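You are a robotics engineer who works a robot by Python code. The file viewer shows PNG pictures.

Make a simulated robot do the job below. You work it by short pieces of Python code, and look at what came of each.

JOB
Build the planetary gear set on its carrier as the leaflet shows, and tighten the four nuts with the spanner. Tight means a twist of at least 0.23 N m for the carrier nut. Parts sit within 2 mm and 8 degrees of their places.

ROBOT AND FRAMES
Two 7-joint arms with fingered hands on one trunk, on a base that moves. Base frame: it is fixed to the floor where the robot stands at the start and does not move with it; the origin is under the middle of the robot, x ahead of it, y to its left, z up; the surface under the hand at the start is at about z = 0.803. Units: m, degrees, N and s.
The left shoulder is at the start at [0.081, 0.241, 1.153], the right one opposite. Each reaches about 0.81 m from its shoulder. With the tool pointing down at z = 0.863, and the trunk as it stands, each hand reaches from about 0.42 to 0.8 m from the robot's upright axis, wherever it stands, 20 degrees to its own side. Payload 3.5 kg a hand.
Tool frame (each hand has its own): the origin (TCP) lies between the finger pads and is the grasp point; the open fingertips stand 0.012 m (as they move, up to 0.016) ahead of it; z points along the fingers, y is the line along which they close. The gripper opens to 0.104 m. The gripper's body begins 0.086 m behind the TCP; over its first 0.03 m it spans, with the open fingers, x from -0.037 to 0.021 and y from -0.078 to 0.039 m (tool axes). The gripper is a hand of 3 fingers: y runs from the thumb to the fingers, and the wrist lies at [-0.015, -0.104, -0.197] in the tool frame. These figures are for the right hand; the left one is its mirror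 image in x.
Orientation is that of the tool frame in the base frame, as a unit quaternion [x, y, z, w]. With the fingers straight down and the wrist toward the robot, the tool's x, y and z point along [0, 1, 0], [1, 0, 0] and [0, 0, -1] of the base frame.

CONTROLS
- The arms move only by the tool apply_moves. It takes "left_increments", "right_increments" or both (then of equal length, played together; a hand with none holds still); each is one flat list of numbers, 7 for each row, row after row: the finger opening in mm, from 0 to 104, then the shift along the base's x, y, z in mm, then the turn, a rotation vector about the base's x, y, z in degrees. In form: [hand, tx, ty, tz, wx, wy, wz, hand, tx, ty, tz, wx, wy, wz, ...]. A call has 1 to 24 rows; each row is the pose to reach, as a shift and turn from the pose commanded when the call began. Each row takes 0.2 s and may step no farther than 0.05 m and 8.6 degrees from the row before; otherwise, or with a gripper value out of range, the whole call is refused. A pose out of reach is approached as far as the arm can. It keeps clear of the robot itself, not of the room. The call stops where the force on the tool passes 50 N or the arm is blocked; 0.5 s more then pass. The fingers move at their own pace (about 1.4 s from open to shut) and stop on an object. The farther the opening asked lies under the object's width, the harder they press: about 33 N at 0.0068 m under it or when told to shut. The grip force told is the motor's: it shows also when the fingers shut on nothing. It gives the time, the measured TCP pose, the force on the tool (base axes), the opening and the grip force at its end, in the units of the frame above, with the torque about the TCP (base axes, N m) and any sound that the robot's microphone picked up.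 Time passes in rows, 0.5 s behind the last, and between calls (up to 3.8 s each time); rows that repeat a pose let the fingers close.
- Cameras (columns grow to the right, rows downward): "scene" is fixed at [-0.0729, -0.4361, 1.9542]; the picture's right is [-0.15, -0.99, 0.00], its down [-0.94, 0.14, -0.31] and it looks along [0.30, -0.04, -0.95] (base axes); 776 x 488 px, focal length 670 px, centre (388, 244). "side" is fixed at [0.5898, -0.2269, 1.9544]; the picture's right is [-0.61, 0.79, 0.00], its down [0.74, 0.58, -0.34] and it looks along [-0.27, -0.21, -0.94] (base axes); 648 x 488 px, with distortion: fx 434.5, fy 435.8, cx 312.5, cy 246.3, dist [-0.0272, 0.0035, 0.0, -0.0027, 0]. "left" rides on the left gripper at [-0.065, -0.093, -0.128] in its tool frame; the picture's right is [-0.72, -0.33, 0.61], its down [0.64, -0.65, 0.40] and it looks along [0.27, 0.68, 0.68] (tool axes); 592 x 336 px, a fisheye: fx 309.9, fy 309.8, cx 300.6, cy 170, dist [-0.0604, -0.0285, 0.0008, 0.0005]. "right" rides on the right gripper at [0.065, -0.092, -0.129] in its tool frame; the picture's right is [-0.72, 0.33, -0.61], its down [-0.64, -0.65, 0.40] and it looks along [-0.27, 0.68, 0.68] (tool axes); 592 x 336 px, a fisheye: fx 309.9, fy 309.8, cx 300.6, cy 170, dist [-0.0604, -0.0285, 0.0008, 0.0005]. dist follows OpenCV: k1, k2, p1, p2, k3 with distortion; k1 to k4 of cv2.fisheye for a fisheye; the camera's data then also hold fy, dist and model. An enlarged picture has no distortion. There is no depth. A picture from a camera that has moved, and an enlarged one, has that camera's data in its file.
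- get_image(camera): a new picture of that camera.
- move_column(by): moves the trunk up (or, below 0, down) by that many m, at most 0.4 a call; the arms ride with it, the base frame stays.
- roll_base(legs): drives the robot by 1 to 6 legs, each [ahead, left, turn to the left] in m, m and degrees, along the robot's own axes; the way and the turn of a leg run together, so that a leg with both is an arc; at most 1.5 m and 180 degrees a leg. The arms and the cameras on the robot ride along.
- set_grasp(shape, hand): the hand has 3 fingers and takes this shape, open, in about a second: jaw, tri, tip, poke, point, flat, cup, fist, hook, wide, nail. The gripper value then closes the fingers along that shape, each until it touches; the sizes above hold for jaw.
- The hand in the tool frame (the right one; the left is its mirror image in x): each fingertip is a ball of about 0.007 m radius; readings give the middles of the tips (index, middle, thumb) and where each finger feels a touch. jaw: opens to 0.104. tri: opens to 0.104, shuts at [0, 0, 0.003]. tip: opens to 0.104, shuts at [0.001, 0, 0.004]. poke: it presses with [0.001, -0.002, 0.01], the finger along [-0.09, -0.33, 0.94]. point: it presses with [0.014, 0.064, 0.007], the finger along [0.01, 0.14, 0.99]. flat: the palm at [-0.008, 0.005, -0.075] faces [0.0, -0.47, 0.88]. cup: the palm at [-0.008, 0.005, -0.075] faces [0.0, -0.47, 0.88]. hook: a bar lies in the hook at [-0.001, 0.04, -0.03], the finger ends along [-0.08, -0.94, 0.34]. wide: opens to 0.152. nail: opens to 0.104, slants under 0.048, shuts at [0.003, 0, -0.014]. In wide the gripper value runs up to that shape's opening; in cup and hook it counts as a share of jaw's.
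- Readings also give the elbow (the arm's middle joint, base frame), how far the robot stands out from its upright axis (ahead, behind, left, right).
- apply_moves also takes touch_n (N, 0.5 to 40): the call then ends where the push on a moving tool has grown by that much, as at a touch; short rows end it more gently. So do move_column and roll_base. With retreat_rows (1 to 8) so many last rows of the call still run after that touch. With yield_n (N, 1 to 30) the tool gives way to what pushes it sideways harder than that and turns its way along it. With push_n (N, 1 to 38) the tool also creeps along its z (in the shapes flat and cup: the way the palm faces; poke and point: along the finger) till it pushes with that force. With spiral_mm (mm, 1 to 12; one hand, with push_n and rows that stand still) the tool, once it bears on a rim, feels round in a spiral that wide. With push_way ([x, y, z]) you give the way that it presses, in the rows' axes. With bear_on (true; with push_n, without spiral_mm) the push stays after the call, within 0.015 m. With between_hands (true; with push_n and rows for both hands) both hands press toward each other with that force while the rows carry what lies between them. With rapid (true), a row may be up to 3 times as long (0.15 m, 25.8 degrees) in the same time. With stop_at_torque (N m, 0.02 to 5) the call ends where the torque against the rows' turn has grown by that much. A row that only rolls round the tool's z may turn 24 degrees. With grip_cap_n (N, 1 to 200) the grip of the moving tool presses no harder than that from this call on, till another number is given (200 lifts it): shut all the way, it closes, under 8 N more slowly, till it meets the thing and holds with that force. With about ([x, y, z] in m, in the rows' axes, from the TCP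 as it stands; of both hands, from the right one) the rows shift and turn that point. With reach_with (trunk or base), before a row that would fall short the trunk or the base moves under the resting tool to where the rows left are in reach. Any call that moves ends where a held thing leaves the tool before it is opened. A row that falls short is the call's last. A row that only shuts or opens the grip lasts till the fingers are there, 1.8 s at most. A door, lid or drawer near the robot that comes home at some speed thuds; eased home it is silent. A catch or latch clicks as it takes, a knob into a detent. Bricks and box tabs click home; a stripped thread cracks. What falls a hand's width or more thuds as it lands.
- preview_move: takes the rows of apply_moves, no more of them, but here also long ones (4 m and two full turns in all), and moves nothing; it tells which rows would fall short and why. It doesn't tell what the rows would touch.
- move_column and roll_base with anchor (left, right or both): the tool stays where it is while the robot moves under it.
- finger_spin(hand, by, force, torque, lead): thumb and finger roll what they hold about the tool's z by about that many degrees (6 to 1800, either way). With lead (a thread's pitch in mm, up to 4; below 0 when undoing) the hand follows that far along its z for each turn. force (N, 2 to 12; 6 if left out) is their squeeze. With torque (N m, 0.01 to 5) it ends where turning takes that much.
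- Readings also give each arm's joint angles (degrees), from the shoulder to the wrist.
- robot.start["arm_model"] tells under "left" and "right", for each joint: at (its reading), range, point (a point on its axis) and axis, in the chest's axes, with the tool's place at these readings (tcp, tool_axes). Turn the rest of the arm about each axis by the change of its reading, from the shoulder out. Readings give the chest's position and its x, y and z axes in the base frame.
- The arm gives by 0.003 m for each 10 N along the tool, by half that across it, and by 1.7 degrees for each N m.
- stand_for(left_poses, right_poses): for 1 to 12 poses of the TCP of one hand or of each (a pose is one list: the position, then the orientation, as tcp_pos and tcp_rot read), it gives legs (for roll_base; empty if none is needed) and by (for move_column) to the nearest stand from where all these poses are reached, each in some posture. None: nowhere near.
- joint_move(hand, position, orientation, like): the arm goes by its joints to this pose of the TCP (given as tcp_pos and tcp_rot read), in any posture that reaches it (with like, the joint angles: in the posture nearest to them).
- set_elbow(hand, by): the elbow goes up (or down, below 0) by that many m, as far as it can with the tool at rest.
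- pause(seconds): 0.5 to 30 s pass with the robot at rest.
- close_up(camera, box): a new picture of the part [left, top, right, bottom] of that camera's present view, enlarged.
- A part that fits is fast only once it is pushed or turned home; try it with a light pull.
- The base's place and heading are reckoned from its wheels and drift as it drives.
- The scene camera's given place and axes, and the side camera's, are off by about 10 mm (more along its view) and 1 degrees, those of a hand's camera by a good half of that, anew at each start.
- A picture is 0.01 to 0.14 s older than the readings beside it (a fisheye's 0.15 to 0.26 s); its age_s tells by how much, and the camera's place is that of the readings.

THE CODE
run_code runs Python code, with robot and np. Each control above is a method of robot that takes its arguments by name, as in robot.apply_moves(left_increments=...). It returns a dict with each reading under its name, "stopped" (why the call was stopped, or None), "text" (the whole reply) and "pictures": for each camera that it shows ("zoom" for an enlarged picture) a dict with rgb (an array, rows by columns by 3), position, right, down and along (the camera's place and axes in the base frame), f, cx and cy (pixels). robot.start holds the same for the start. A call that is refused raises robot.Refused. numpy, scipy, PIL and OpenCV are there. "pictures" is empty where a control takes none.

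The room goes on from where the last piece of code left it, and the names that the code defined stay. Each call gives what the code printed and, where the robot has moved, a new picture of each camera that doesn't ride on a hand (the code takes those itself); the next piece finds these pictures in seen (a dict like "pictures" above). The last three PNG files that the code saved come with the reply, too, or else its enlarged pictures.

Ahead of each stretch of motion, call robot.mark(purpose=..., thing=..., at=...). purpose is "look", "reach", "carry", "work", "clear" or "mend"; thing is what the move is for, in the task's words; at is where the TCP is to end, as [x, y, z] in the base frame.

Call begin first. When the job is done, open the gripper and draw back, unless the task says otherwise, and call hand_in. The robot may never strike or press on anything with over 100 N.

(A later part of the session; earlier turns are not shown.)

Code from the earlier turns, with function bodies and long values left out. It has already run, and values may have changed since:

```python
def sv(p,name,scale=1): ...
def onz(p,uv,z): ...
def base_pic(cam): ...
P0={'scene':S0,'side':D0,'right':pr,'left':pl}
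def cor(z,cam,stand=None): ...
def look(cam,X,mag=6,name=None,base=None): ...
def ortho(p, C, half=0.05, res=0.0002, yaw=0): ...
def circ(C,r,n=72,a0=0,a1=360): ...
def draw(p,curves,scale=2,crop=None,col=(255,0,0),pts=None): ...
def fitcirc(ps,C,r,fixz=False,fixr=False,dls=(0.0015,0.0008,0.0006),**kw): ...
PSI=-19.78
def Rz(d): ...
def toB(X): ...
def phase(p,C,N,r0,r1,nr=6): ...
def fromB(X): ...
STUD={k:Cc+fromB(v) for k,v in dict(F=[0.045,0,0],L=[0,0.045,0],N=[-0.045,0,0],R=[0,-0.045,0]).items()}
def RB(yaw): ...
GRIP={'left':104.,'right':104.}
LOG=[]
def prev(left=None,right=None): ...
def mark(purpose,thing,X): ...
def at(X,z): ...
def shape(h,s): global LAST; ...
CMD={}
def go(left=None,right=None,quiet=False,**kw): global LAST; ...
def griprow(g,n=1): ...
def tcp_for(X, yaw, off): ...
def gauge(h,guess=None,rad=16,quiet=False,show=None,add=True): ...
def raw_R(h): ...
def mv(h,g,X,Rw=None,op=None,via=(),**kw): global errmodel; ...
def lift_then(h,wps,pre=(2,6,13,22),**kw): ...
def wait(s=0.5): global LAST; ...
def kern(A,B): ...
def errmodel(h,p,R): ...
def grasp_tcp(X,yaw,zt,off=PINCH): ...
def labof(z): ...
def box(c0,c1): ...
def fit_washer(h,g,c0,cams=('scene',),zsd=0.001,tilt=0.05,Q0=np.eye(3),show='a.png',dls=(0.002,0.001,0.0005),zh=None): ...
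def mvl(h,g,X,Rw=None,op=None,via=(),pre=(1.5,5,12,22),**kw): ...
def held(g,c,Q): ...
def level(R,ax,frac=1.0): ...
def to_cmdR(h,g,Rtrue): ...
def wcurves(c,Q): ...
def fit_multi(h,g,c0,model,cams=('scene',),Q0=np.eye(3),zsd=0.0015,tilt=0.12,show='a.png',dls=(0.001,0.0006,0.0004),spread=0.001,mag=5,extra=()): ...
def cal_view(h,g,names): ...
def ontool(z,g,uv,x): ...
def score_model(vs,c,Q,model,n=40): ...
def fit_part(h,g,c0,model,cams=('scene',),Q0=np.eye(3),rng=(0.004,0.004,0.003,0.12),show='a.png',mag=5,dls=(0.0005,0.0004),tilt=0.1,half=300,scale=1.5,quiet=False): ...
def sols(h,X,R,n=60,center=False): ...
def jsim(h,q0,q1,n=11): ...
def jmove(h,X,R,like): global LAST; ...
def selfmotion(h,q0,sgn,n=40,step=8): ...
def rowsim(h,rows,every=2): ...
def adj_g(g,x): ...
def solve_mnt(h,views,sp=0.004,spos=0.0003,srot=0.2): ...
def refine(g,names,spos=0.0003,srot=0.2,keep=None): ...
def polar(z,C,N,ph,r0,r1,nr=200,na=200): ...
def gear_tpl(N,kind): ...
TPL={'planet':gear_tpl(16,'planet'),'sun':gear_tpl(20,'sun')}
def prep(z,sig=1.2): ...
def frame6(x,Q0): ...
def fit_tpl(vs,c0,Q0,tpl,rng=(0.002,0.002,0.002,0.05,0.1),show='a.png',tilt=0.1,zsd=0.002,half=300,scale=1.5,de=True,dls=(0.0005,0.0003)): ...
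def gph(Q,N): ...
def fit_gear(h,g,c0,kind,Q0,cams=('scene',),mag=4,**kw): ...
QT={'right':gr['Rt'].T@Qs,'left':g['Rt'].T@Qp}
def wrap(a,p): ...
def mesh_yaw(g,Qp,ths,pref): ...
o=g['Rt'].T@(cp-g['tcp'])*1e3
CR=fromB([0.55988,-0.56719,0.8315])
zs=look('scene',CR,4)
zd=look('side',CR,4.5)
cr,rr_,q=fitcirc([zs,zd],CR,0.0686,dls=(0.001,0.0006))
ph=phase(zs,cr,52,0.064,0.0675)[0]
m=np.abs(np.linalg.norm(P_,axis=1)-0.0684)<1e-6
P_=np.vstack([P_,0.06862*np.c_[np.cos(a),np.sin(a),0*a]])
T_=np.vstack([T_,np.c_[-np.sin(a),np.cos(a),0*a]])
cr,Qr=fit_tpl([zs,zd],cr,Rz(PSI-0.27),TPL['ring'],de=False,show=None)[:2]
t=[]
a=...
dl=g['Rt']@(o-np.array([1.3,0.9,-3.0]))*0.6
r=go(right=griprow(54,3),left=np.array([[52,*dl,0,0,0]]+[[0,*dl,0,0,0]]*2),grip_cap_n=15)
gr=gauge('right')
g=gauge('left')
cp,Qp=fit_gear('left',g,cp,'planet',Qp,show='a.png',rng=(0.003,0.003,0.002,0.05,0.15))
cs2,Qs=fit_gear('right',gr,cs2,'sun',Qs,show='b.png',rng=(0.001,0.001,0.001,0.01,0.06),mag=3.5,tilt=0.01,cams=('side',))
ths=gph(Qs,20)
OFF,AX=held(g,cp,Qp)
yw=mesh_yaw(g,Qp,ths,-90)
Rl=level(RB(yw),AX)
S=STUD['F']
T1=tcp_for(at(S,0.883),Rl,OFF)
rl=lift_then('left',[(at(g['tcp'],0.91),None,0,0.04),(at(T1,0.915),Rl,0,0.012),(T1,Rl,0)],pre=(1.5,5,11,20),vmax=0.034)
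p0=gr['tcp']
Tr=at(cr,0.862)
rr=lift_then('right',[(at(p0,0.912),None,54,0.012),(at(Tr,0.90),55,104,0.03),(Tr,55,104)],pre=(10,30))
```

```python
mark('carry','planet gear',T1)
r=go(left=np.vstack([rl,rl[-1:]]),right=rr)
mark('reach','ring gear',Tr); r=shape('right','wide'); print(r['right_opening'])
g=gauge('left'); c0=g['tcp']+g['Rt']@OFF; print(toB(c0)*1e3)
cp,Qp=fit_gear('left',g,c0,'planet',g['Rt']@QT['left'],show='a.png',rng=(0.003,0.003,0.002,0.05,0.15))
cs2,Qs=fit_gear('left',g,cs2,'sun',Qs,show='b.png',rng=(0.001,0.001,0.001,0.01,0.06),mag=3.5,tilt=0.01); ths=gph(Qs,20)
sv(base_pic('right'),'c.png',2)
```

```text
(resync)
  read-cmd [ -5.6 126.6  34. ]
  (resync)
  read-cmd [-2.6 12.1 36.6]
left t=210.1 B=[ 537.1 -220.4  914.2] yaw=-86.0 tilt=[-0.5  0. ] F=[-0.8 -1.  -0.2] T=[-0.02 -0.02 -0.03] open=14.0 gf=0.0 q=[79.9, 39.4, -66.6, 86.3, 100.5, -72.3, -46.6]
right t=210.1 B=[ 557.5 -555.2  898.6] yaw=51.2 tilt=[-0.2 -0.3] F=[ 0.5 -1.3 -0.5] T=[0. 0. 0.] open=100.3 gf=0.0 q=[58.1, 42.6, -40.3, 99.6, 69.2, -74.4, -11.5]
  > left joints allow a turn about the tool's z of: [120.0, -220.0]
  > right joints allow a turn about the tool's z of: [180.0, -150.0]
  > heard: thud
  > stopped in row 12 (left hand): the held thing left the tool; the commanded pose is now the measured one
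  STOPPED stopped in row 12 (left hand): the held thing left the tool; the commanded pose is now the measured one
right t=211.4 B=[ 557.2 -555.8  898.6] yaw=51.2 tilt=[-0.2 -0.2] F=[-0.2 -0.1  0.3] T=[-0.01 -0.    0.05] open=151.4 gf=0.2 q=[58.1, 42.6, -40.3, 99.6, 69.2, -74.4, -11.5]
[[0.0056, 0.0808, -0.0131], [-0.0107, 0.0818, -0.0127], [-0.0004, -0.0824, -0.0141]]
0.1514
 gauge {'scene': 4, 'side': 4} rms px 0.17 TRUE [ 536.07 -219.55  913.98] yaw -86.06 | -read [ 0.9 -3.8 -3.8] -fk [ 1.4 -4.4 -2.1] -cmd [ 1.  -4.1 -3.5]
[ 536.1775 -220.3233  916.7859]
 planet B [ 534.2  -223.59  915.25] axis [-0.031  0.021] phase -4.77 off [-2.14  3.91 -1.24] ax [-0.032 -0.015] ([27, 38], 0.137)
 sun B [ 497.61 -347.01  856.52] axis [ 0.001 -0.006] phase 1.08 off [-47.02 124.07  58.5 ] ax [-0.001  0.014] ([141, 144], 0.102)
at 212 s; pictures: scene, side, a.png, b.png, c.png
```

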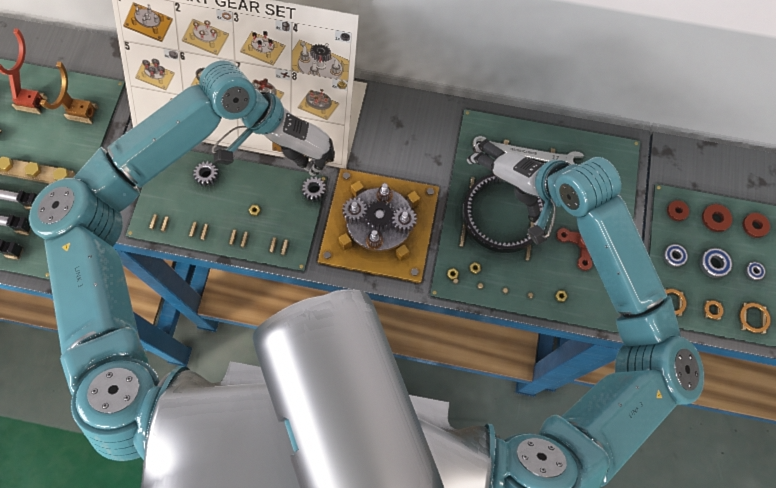

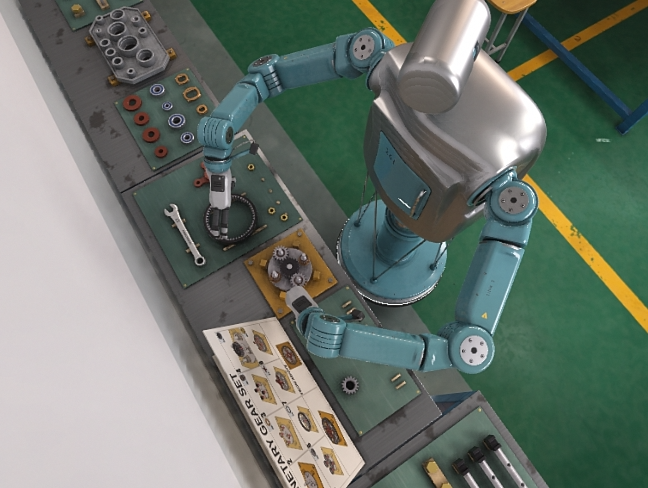

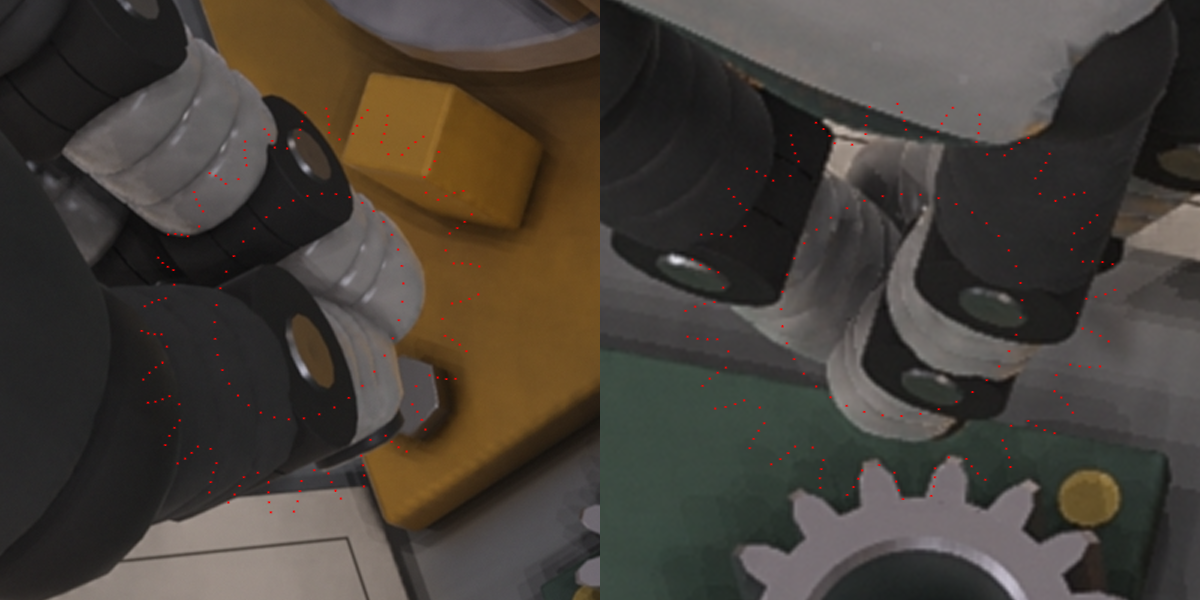

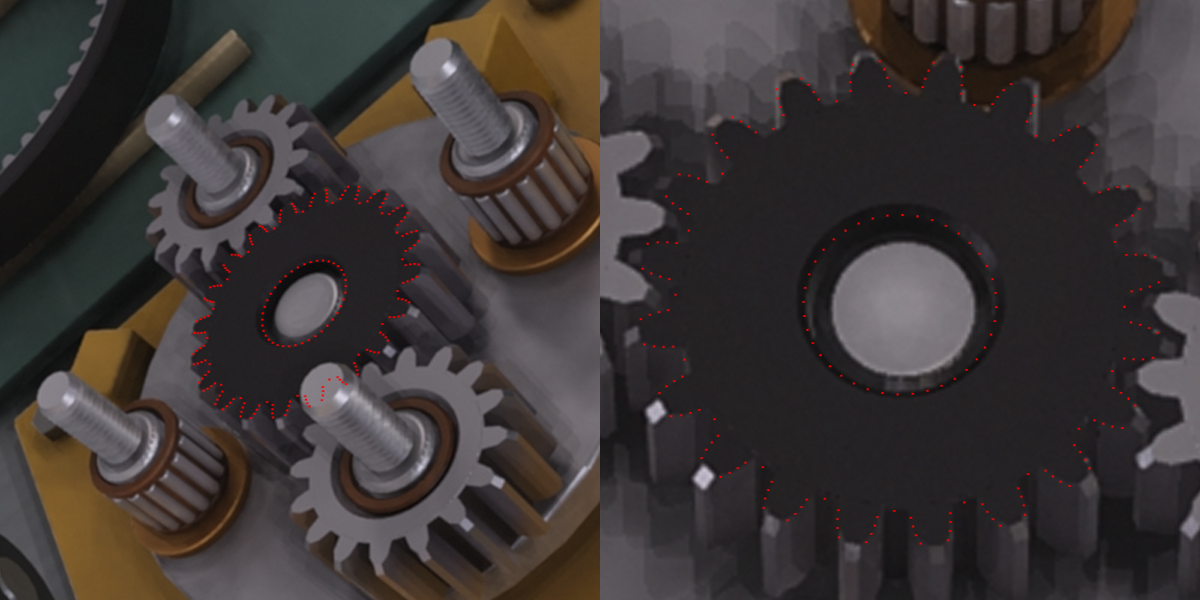

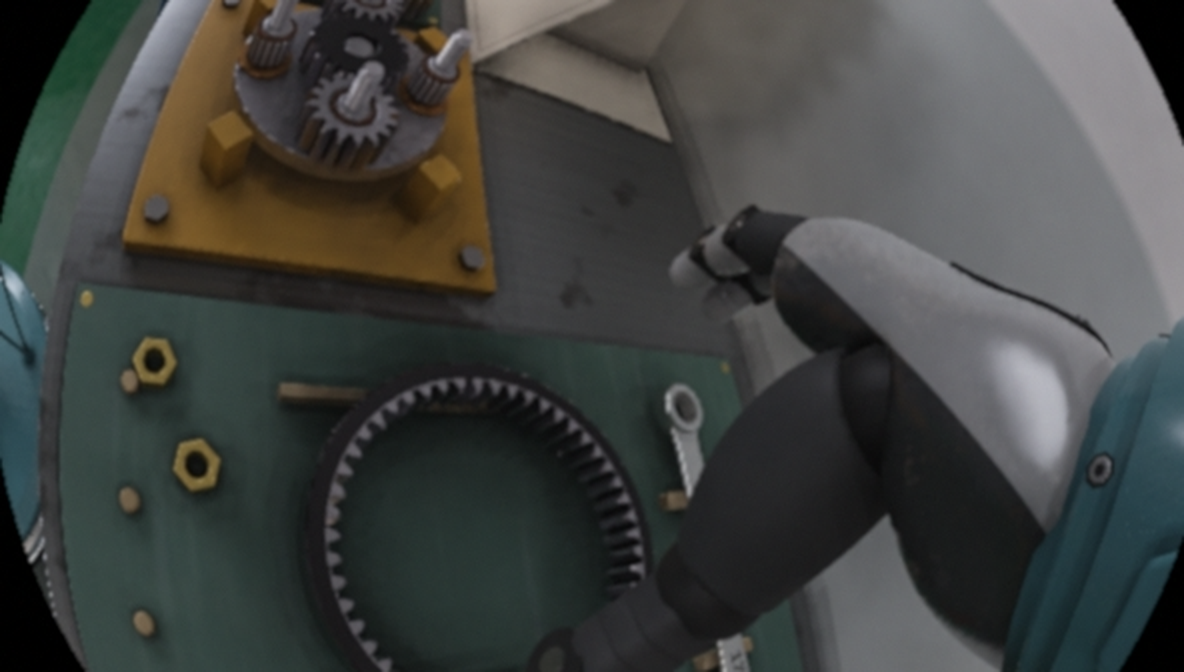

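```python
X=onz(cor(P0['scene'],'scene'),(314,186),0.823); print(toB(X))
cp,Qp=fit_gear(None,None,X,'planet',0,cams=('scene',),show='a.png',rng=(0.005,0.005,0.0005,0.02,0.2),zsd=0.0003)
cp,Qp=fit_gear('left',g,cp,'planet',Qp,cams=('scene',),show='a.png',rng=(0.002,0.002,0.002,0.05,0.05),mag=4)
C=fromB([0.53,-0.22,0.815]); sv(ortho(look('scene',C,4),C,0.09,0.0002,PSI),'b.png')
for l in LOG[-2:]: print({k:l[k] for k in l if k.startswith('left') or k=='text'})
```

```text
[ 0.5397 -0.2153  0.823 ]
 planet B [ 537.25 -215.43  822.96] axis [ 0.001 -0.001] phase 2.84 ([184], 0.072)
 planet B [ 537.18 -215.55  823.46] axis [-0.002 -0.004] phase 2.79 off [ 1.55 -4.61 90.48] ax [-0.004  0.011] ([183, 184], 0.102)
{'text': "clock: 207.3\nleft_tcp_pos: [0.4621, -0.2777, 0.8231]\nleft_tcp_rot: [0.996, -0.087, 0.001, 0.0]\nleft_wrist_force: [-0.1, 0.7, 0.0]\nleft_mean force: [-0.1, -0.15, 0.1]\nleft_ft_torque: [-0.04, 0.03, 0.02]\nleft_opening: 0.0385\nleft_finger_force: 10.5\nleft_shape: jaw\nleft_fingertips: [[-0.0058, 0.0267, 0.0045], [0.0111, 0.0257, 0.0035], [0.0002, -0.0271, 0.0037]]\nleft_touch: [[-0.0042, 0.0216, 0.0038], [0.0079, 0.0204, 0.0032], [-0.0002, -0.022, 0.0029]]\nleft_joint angles: [68.2, 50.3, -65.8, 80.8, 103.2, -65.8, -62.5]\nleft_elbow: [0.2821, 0.0034, 1.0521]\nright_tcp_pos: [0.3382, -0.5304, 0.8569]\nright_tcp_rot: [0.806, 0.592, -0.005, 0.009]\nright_wrist_force: [-0.3, 0.4, -0.4]\nright_mean force: [-0.04, 0.31, -0.19]\nright_ft_torque: [0.01, -0.02, -0.01]\nright_opening: 0.0537\nright_finger_force: 0.1\nright_shape: jaw\nright_fingertips: [[0.0064, 0.034, 0.004], [-0.0109, 0.0344, 0.003], [-0.0003, -0.0348, 0.0028]]\nright_joint angles: [53.3, 13.4, -59.1, 111.0, 12.3, -102.3, 60.0]\nright_elbow: [0.0717, -0.7096, 0.9465]\nleft joints allow a turn about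 the tool's z of: [120.0, -210.0]\nright joints allow a turn about the tool's z of: [20.0, -220.0]\ntrunk travel left (down, up): [-0.25, 0.504]\nrobot x, y, heading: [-0.124, -0.3383, -18.8]\nstands out: [0.579, 0.24, 0.527, 0.352]\nchest position: [-0.0621, -0.3624, 1.1565]\nchest axes: [[0.9327, -0.3173, -0.1714], [0.3221, 0.9467, 0.0], [0.1622, -0.0552, 0.9852]]", 'left_tcp_pos': [0.4621, -0.2777, 0.8231], 'left_tcp_rot': [0.996, -0.087, 0.001, 0.0], 'left_wrist_force': [-0.1, 0.7, 0.0], 'left_mean force': [-0.1, -0.15, 0.1], 'left_ft_torque': [-0.04, 0.03, 0.02], 'left_opening': 0.0385, 'left_finger_force': 10.5, 'left_shape': 'jaw', 'left_fingertips': [[-0.0058, 0.0267, 0.0045], [0.0111, 0.0257, 0.0035], [0.0002, -0.0271, 0.0037]], 'left_touch': [[-0.0042, 0.0216, 0.0038], [0.0079, 0.0204, 0.0032], [-0.0002, -0.022, 0.0029]], 'left_joint angles': [68.2, 50.3, -65.8, 80.8, 103.2, -65.8, -62.5], 'left_elbow': [0.2821, 0.0034, 1.0521], "left joints allow a turn about the tool's z of": [120.0, -210.0]}
{'text': "clock: 210.1\nleft_tcp_pos: [0.4304, -0.3839, 0.918]\nleft_tcp_rot: [0.991, -0.137, -0.001, 0.004]\nleft_wrist_force: [-1.1, -0.7, -0.2]\nleft_ft_torque: [-0.02, -0.01, -0.03]\nleft_opening: 0.014\nleft_finger_force: 0.0\nleft_shape: jaw\nleft_fingertips: [[-0.0063, 0.0144, 0.0045], [0.0106, 0.0148, 0.0043], [-0.0005, -0.014, 0.0026]]\nleft_joint angles: [79.9, 39.4, -66.6, 86.3, 100.5, -72.3, -46.6]\nleft_elbow: [0.3161, -0.0549, 1.0792]\nright_tcp_pos: [0.3377, -0.7049, 0.9023]\nright_tcp_rot: [0.489, 0.872, -0.001, 0.003]\nright_wrist_force: [0.0, -1.4, -0.5]\nright_ft_torque: [0.0, 0.0, 0.0]\nright_opening: 0.1003\nright_finger_force: 0.0\nright_shape: jaw\nright_fingertips: [[0.0065, 0.0542, 0.0035], [-0.0107, 0.0594, 0.0043], [-0.0003, -0.0599, 0.0017]]\nright_joint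 angles: [58.1, 42.6, -40.3, 99.6, 69.2, -74.4, -11.5]\nright_elbow: [-0.0024, -0.8382, 1.0121]\nleft joints allow a turn about the tool's z of: [120.0, -220.0]\nright joints allow a turn about the tool's z of: [180.0, -150.0]\ntrunk travel left (down, up): [-0.25, 0.504]\nrobot x, y, heading: [-0.124, -0.3382, -18.8]\nstands out: [0.614, 0.24, 0.487, 0.509]\nchest position: [-0.0602, -0.363, 1.1551]\nchest axes: [[0.9328, -0.3172, -0.1707], [0.322, 0.9467, 0.0], [0.1617, -0.055, 0.9853]]\nheard: thud\nstopped in row 12 (left hand): the held thing left the tool; the commanded pose is now the measured one", 'left_tcp_pos': [0.4304, -0.3839, 0.918], 'left_tcp_rot': [0.991, -0.137, -0.001, 0.004], 'left_wrist_force': [-1.1, -0.7, -0.2], 'left_ft_torque': [-0.02, -0.01, -0.03], 'left_opening': 0.014, 'left_finger_force': 0.0, 'left_shape': 'jaw', 'left_fingertips': [[-0.0063, 0.0144, 0.0045], [0.0106, 0.0148, 0.0043], [-0.0005, -0.014, 0.0026]], 'left_joint angles': [79.9, 39.4, -66.6, 86.3, 100.5, -72.3, -46.6], 'left_elbow': [0.3161, -0.0549, 1.0792], "left joints allow a turn about the tool's z of": [120.0, -220.0]}
at 212 s; pictures: a.png, b.png
```

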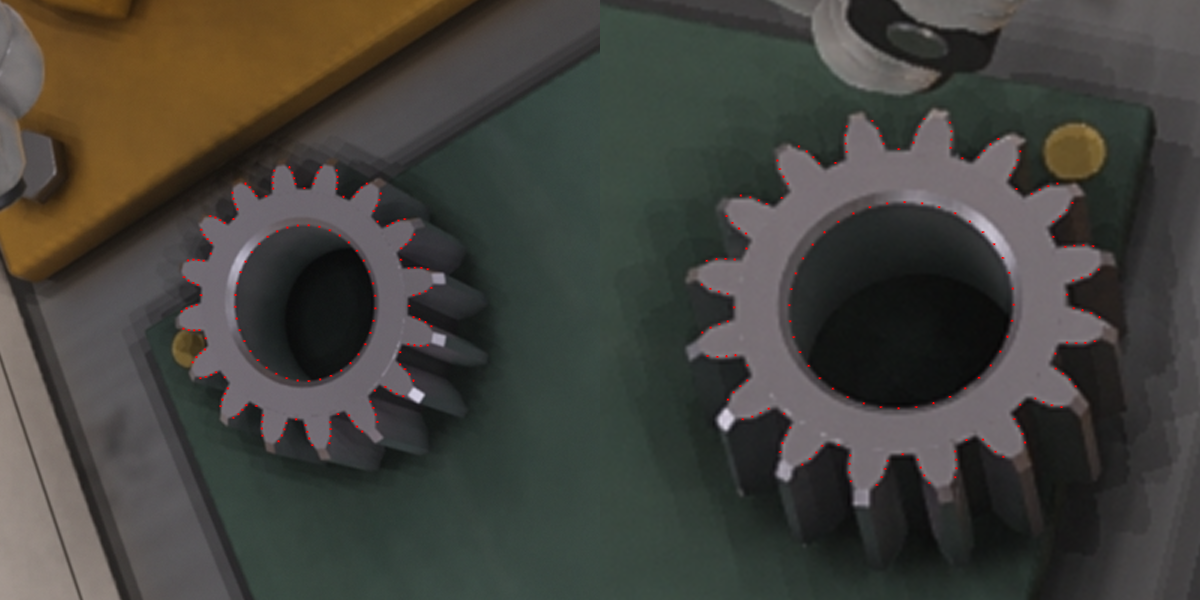

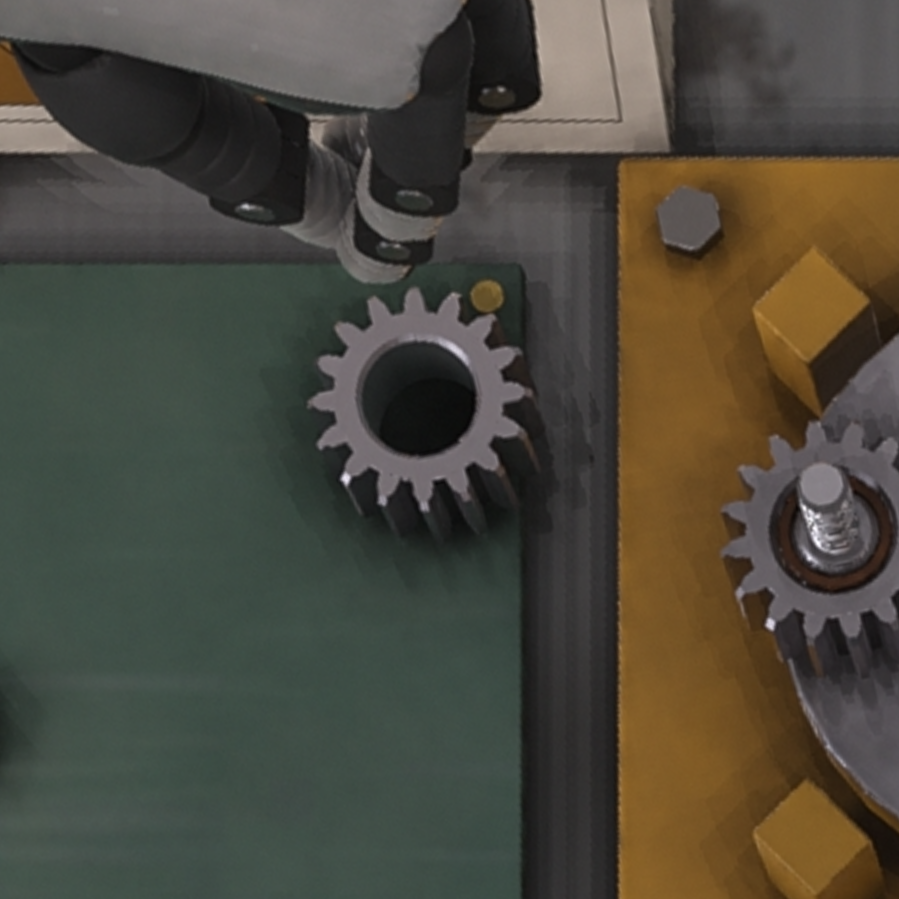

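```python
GRIP['left']=14; GRIP['right']=152
def fixR(h):
    CMD[h]=(CMD[h][0],raw_R(h))
cp=at(cp,0.823); Tl=grasp_tcp(cp,-30.9,0.8185,np.array([0.0015,0.001,0]))
rl=mv('left',g,Tl,-30.9,57,via=[(at(Tl,0.868),-30.9,57,0.008)],vmax=0.02)
gr=gauge('right'); Tr=grasp_tcp(cr,55,0.836,np.array([-0.0015,-0.0005,0]))
rr=mv('right',gr,Tr,55,152,vmax=0.015); rr[:,0]=152
print(np.round(rl,1)); prev(left=rl,right=rr)
mark('mend','planet gear',Tl)
r=go(left=np.vstack([rl,rl[-1:]]),right=rr)
g=gauge('left'); o=g['Rt'].T@(cp-g['tcp'])*1e3; print(o,r['left_fingertips']); gr=gauge('right'); print(gr['Rt'].T@(cr-gr['tcp'])*1e3,r['right_fingertips'])
```

```text
gauge {'scene': 4, 'side': 4} rms px 0.14 TRUE [ 557.81 -556.03  898.24] yaw 51.26 | -read [ 1.8 -6.4 -4.1] -fk [-0.4 -6.1 -2.7] -cmd [ 0.6 -6.7 -3.5]
[[ 16.7   0.1   0.2  -2.9   0.    0.    3.5]
 [ 22.2   0.3   0.6  -8.8   0.1   0.   10.5]
 [ 28.3   0.5   1.  -15.3   0.2   0.   18.3]
 [ 34.4   0.7   1.4 -21.8   0.2   0.   26.1]
 [ 40.5   0.9   1.8 -28.3   0.3   0.   34. ]
 [ 46.6   1.1   2.2 -34.8   0.4   0.   41.8]
 [ 52.7   1.3   2.7 -41.8   0.4   0.   49.6]
 [ 57.    1.4   2.9 -56.8   0.5   0.   55.1]
 [ 57.    1.3   2.9 -75.9   0.5   0.   55.1]
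 [ 57.    1.3   2.9 -88.2   0.5   0.   55.1]
 [ 57.    1.3   2.9 -94.    0.5   0.   55.1]
 [ 57.    1.3   2.9 -95.3   0.5   0.   55.1]]
12 rows: every row is in reach
left fingertips at the last pose, as now bent (base frame): [[0.428, -0.387, 0.818], [0.44, -0.375, 0.819], [0.43, -0.377, 0.82]]
right fingertips at the last pose, as now bent (base frame): [[0.399, -0.663, 0.853], [0.41, -0.676, 0.852], [0.269, -0.764, 0.854]]
  read-cmd [-1.9  0.1  1.3]
  read-cmd [-0.4  0.6  0.4]
left t=214.3 B=[ 534.5 -216.7  819.7] yaw=-31.0 tilt=[0.3 0.1] F=[0.3 0.2 0.1] T=[ 0.02 -0.   -0.02] open=56.4 gf=0.1 q=[67.6, 44.6, -73.8, 106.0, 47.8, -56.9, 32.0]
right t=214.3 B=[ 559.1 -564.8  836.2] yaw=55.0 tilt=[-0.  -0.1] F=[0.5 0.3 0.2] T=[-0.02 -0.01  0.04] open=151.8 gf=0.1 q=[52.4, 41.9, -41.4, 93.1, 70.2, -67.7, -22.6]
  > left joints allow a turn about the tool's z of: [170.0, -160.0]
  > right joints allow a turn about the tool's z of: [190.0, -100.0]
 gauge {'scene': 4, 'side': 4} rms px 0.22 TRUE [ 534.58 -216.29  818.36] yaw -31.01 | -read [ 1.2 -4.2 -5.1] -fk [-0.2 -5.  -2.2] -cmd [-0.7 -4.  -3.8]
[ 1.9804  1.8272 -4.6448] [[-0.0062, 0.0364, 0.0042], [0.0111, 0.0359, 0.0041], [0.0, -0.0363, 0.003]]
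 gauge {'scene': 4, 'side': 4} rms px 0.15 TRUE [ 559.83 -565.72  835.58] yaw 54.99 | -read [ 1.7 -7.  -4.3] -fk [-0.3 -5.8 -2.2] -cmd [ 1.3 -6.4 -3.9]
[-1.0167 -1.0894  3.9531] [[0.0068, 0.0818, -0.0147], [-0.011, 0.0835, -0.0136], [-0.0007, -0.0827, -0.0149]]
at 214 s; pictures: scene, side, 1157_zoom.png, 1158_zoom.png, 1159_zoom.png
```

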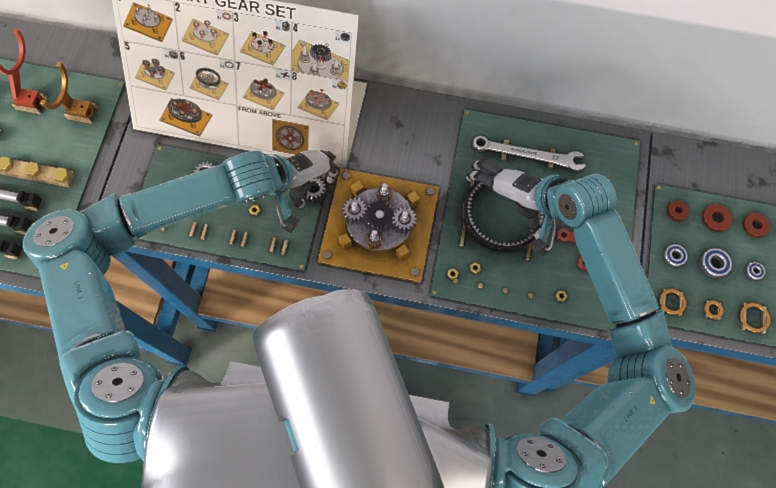

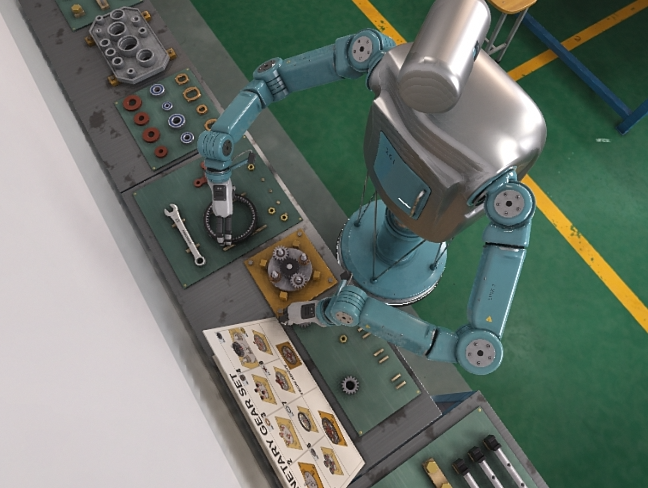

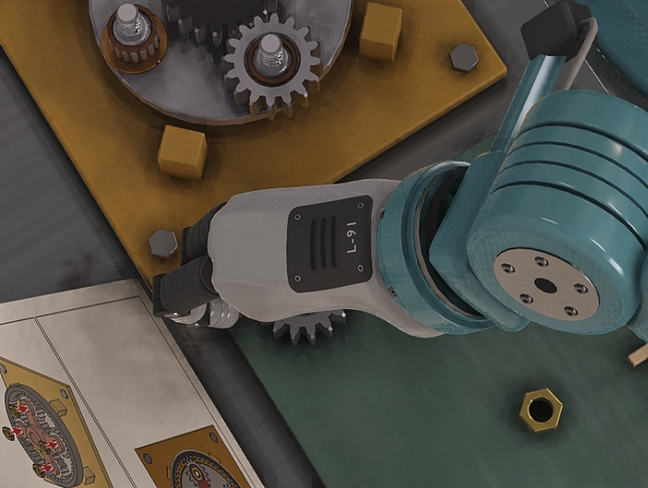

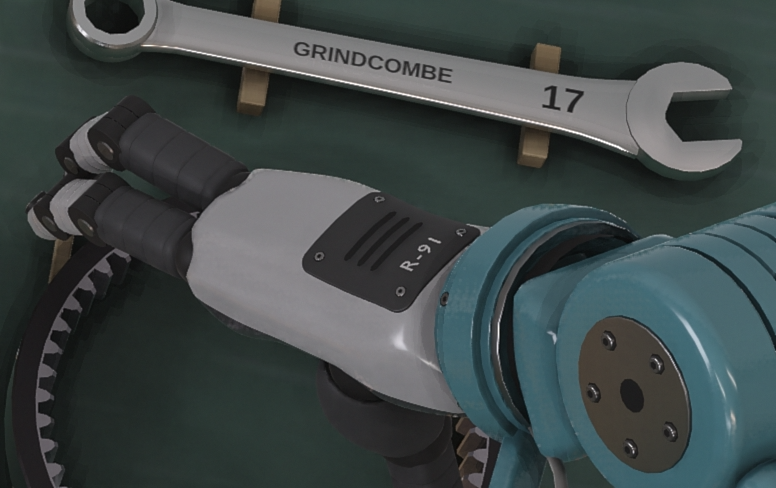

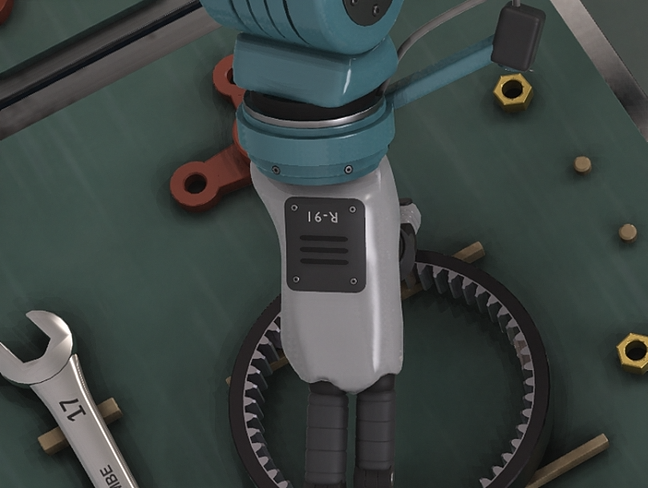

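```python
r=go(left=griprow(0,3),grip_cap_n=25); print(r['left_fingertips'])
g=gauge('left'); cp,Qp=fit_gear('left',g,cp,'planet',Qp,show=None,rng=(0.003,0.003,0.002,0.05,0.15))
mark('carry','planet gear',g['tcp']+[0,0,0.009])
r=go(left=np.array([[0,0,0,z,0,0,0] for z in (1,3,5.5,8,9)])); print(r['left_fingertips'])
g=gauge('left'); cp,Qp=fit_gear('left',g,cp+[0,0,0.0085],'planet',Qp,show='a.png',rng=(0.003,0.003,0.003,0.05,0.15))
```

```text
read-cmd [-1.8  0.4  1.2]
left t=216.3 B=[ 534.6 -216.5  819.6] yaw=-31.0 tilt=[0.3 0.1] F=[-0.2  0.6  0.1] T=[-0.02 -0.05 -0.01] open=33.7 gf=20.1 q=[67.6, 44.6, -73.8, 106.0, 47.8, -56.9, 32.0]
  > left_touch: [[-0.0063, 0.022, 0.004], [0.0084, 0.0212, 0.0034], [0.0003, -0.0205, 0.0031]]
  > left joints allow a turn about the tool's z of: [170.0, -160.0]
[[-0.0073, 0.0241, 0.0037], [0.0128, 0.0239, 0.0027], [0.0002, -0.0252, 0.003]]
 gauge {'scene': 4, 'side': 4} rms px 0.14 TRUE [ 534.43 -216.05  818.28] yaw -30.98 | -read [ 1.  -4.2 -5.1] -fk [-0.3 -4.8 -2.3] -cmd [-0.8 -3.8 -3.9]
 planet B [ 536.18 -216.23  823.32] axis [ 0.003 -0.003] phase 5.79 off [ 0.76  1.57 -5.04] ax [0.001 0.   ] ([148, 120], 0.098)
  read-cmd [-2.6  2.   1.5]
left t=217.7 B=[ 533.7 -214.8  828.9] yaw=-31.0 tilt=[0.3 0.1] F=[ 0.3  0.4 -1.1] T=[-0.01  0.02 -0.02] open=32.9 gf=25.2 q=[68.5, 45.0, -73.3, 107.1, 48.8, -58.1, 32.0]
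  > left_touch: [[-0.0067, 0.0222, 0.0046], [0.0098, 0.0213, 0.0025], [-0.0004, -0.0206, 0.0018]]
  > left joints allow a turn about the tool's z of: [170.0, -150.0]
[[-0.0073, 0.0241, 0.0037], [0.0128, 0.0239, 0.0027], [-0.0001, -0.0238, 0.0019]]
 gauge {'scene': 3, 'side': 4} rms px 0.19 TRUE [ 534.02 -215.63  828.26] yaw -31.05 | -read [ 1.3 -5.4 -4.4] -fk [ 0.  -4.4 -2.6] -cmd [-1.3 -3.4 -2.9]
 planet B [ 535.99 -216.29  833.4 ] axis [ 0.007 -0.008] phase 4.78 off [ 0.46  2.01 -5.14] ax [-0.001  0.007] ([144, 127], 0.058)
at 218 s; pictures: scene, side, a.png
```

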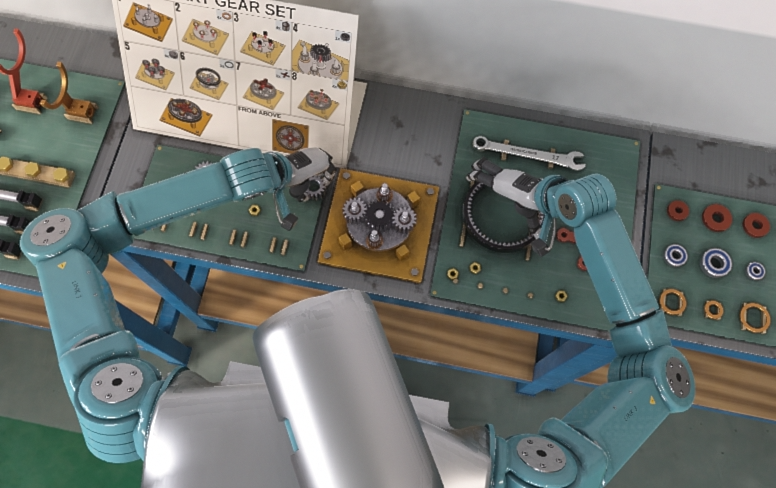

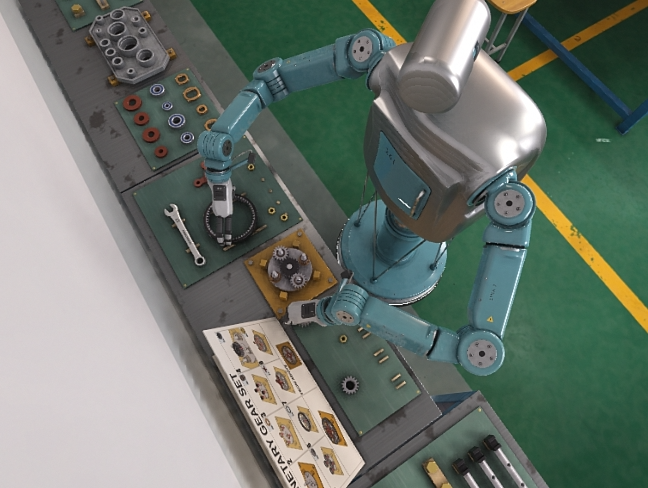

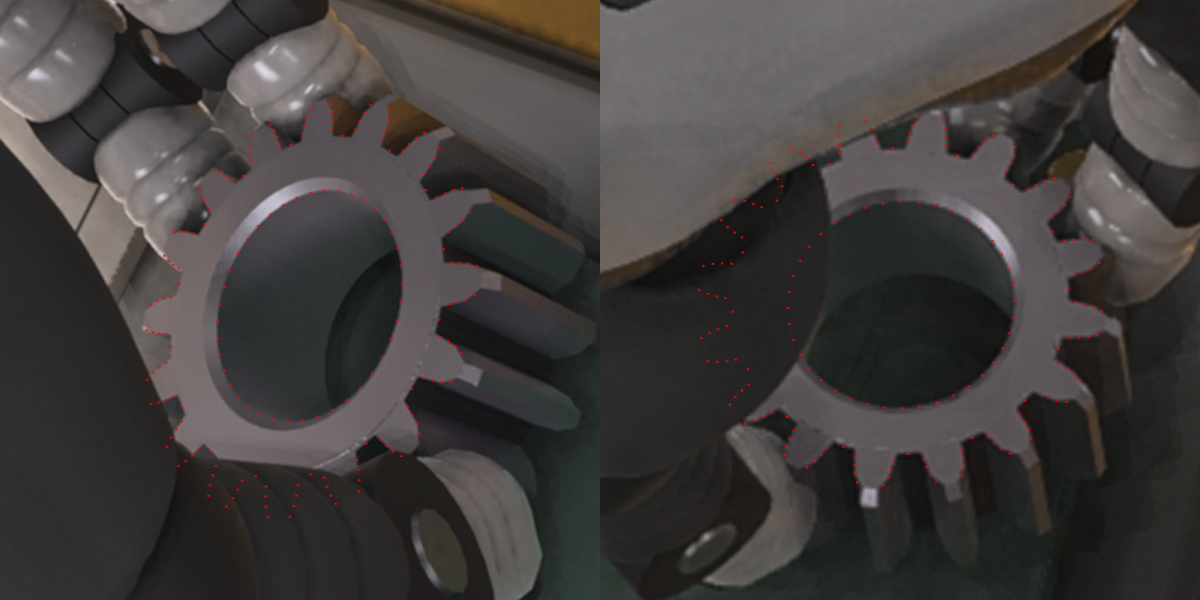

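```python
OFF,AX=held(g,cp,Qp); QT['left']=g['Rt'].T@Qp
yw=mesh_yaw(g,Qp,ths,-90); print(yw)
Rl=level(RB(yw),AX); S=STUD['F']; T1=tcp_for(at(S,0.883),Rl,OFF)
rl=lift_then('left',[(at(g['tcp'],0.908),-45,0,0.02),(at(T1,0.912),Rl,0,0.012),(T1,Rl,0)],pre=(3,9,17),vmax=0.022)
prev(left=rl); mark('carry','planet gear',T1)
r=go(left=np.vstack([rl,rl[-1:]]))
if not r['stopped']:
    g=gauge('left'); c0=g['tcp']+g['Rt']@OFF; print(toB(c0)*1e3)
    cp,Qp=fit_gear('left',g,c0,'planet',g['Rt']@QT['left'],show='a.png',rng=(0.003,0.003,0.003,0.05,0.15))
    cs2,Qs=fit_gear('left',g,cs2,'sun',Qs,show='b.png',rng=(0.001,0.001,0.001,0.01,0.06),mag=3.5,tilt=0.01); ths=gph(Qs,20)
```

```text
-93.42306506487516
16 rows: every row is in reach
left fingertips at the last pose, as now bent (base frame): [[0.376, -0.522, 0.878], [0.394, -0.53, 0.879], [0.401, -0.481, 0.879]]
  read-cmd [-0.8  0.5 -0.3]
left t=221.2 B=[ 541.3 -344.8  877.5] yaw=-93.4 tilt=[-0.4  0.2] F=[ 0.3 -0.5 -0.9] T=[ 0.   -0.01  0.01] open=32.1 gf=24.9 q=[80.2, 19.2, -71.8, 73.3, 96.0, -68.8, -48.1]
  > left_touch: [[-0.0033, 0.0229, 0.0044], [0.009, 0.0223, 0.0042], [-0.0003, -0.0214, 0.0029]]
  > left joints allow a turn about the tool's z of: [50.0, -200.0]
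 gauge {'scene': 4, 'side': 4} rms px 0.15 TRUE [ 541.82 -345.27  878.1 ] yaw -93.45 | -read [ 2.4 -4.7 -3.1] -fk [ 0.9 -4.3 -2.1] -cmd [ 1.5 -4.2 -3.4]
[ 542.172  -347.2686  883.2579]
 planet B [ 542.32 -347.51  883.1 ] axis [-0.017  0.005] phase 11.12 off [ 0.62  2.24 -4.99] ax [-0.02   0.003] ([120, 130], 0.123)
 sun B [ 498.04 -347.05  855.76] axis [ 0.001 -0.005] phase 1.11 off [-43.55   4.26  22.46] ax [-0.001  0.012] ([154, 179], 0.103)
at 221 s; pictures: scene, side, a.png, b.png
```

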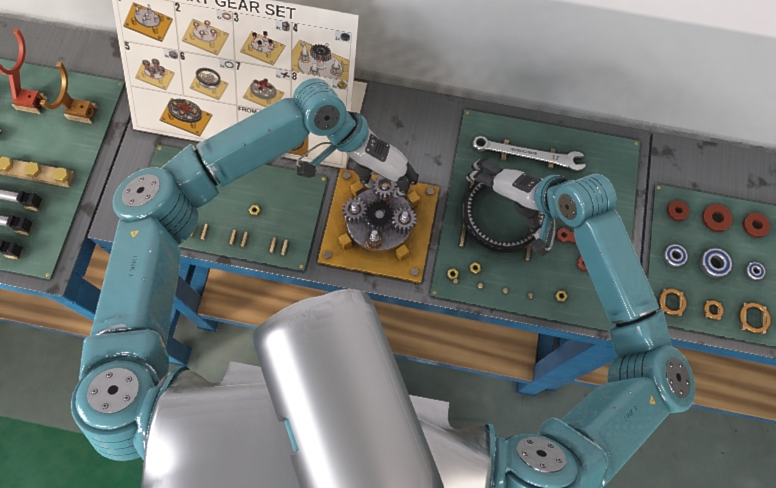

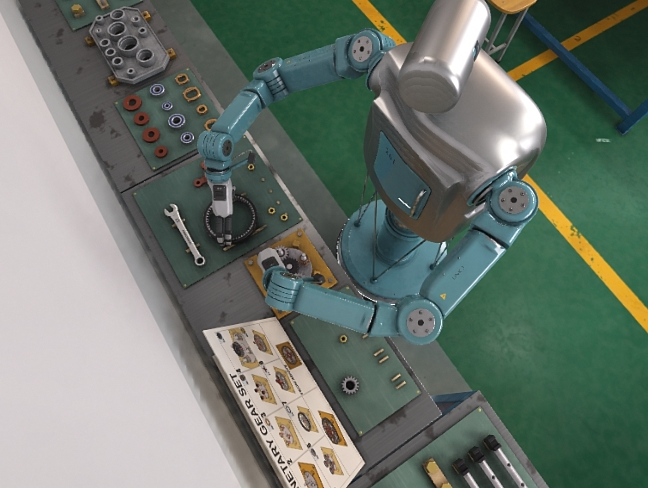

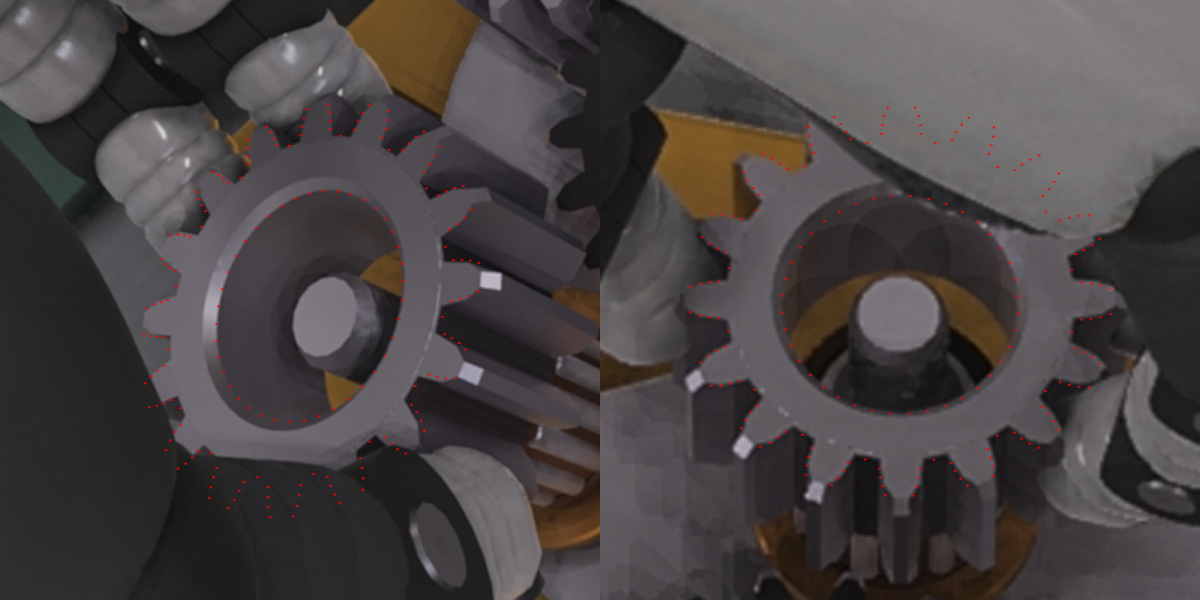

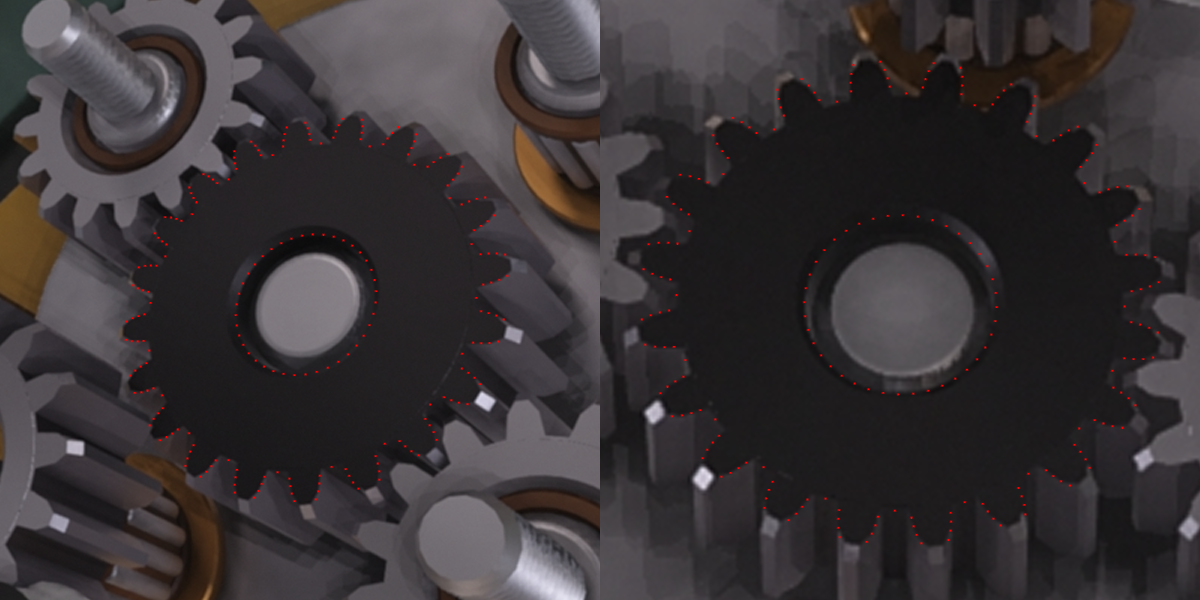

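```python
OFF,AX=held(g,cp,Qp)
zz=(-2,-4.8,-6.8,-8.4,-10.2,-12.7,-16,-20,-24,-26.5,-27.6)
w=fromB([0.1,0.5,-0.8])
rl=np.array([[0,*fromB([0.1,0.2,z]),*w] for z in zz])
mark('carry','planet gear',g['tcp']+[0,0,-0.0275])
r=go(left=rl,touch_n=5)
g=gauge('left'); c0=g['tcp']+g['Rt']@OFF; print(toB(c0)*1e3)
cp,Qp=fit_gear('left',g,c0,'planet',Qp,show='a.png',rng=(0.002,0.002,0.004,0.05,0.1))
```

```text
read-cmd [0.  0.1 0.1]
left t=223.7 B=[ 542.3 -345.   850.4] yaw=-94.1 tilt=[-0.4  0.4] F=[-0.9 -0.3  0.9] T=[-0.01 -0.   -0.01] open=32.0 gf=26.0 q=[77.6, 18.2, -72.1, 70.7, 95.4, -67.6, -51.6]
  > left_touch: [[-0.0048, 0.0218, 0.0039], [0.0093, 0.0226, 0.0039], [-0.0005, -0.0207, 0.0019]]
  > left joints allow a turn about the tool's z of: [40.0, -190.0]
 gauge {'scene': 4, 'side': 4} rms px 0.16 TRUE [ 541.36 -344.84  851.07] yaw -94.19 | -read [ 1.  -4.1 -2.9] -fk [ 0.9 -3.6 -2.2] -cmd [ 1.  -4.  -2.9]
[ 541.8595 -347.0872  856.0658]
 planet B [ 542.27 -347.03  855.98] axis [0.011 0.003] phase 10.34 off [ 1.03  2.15 -4.91] ax [0.004 0.004] ([115, 119], 0.075)
at 224 s; pictures: scene, side, a.png
```

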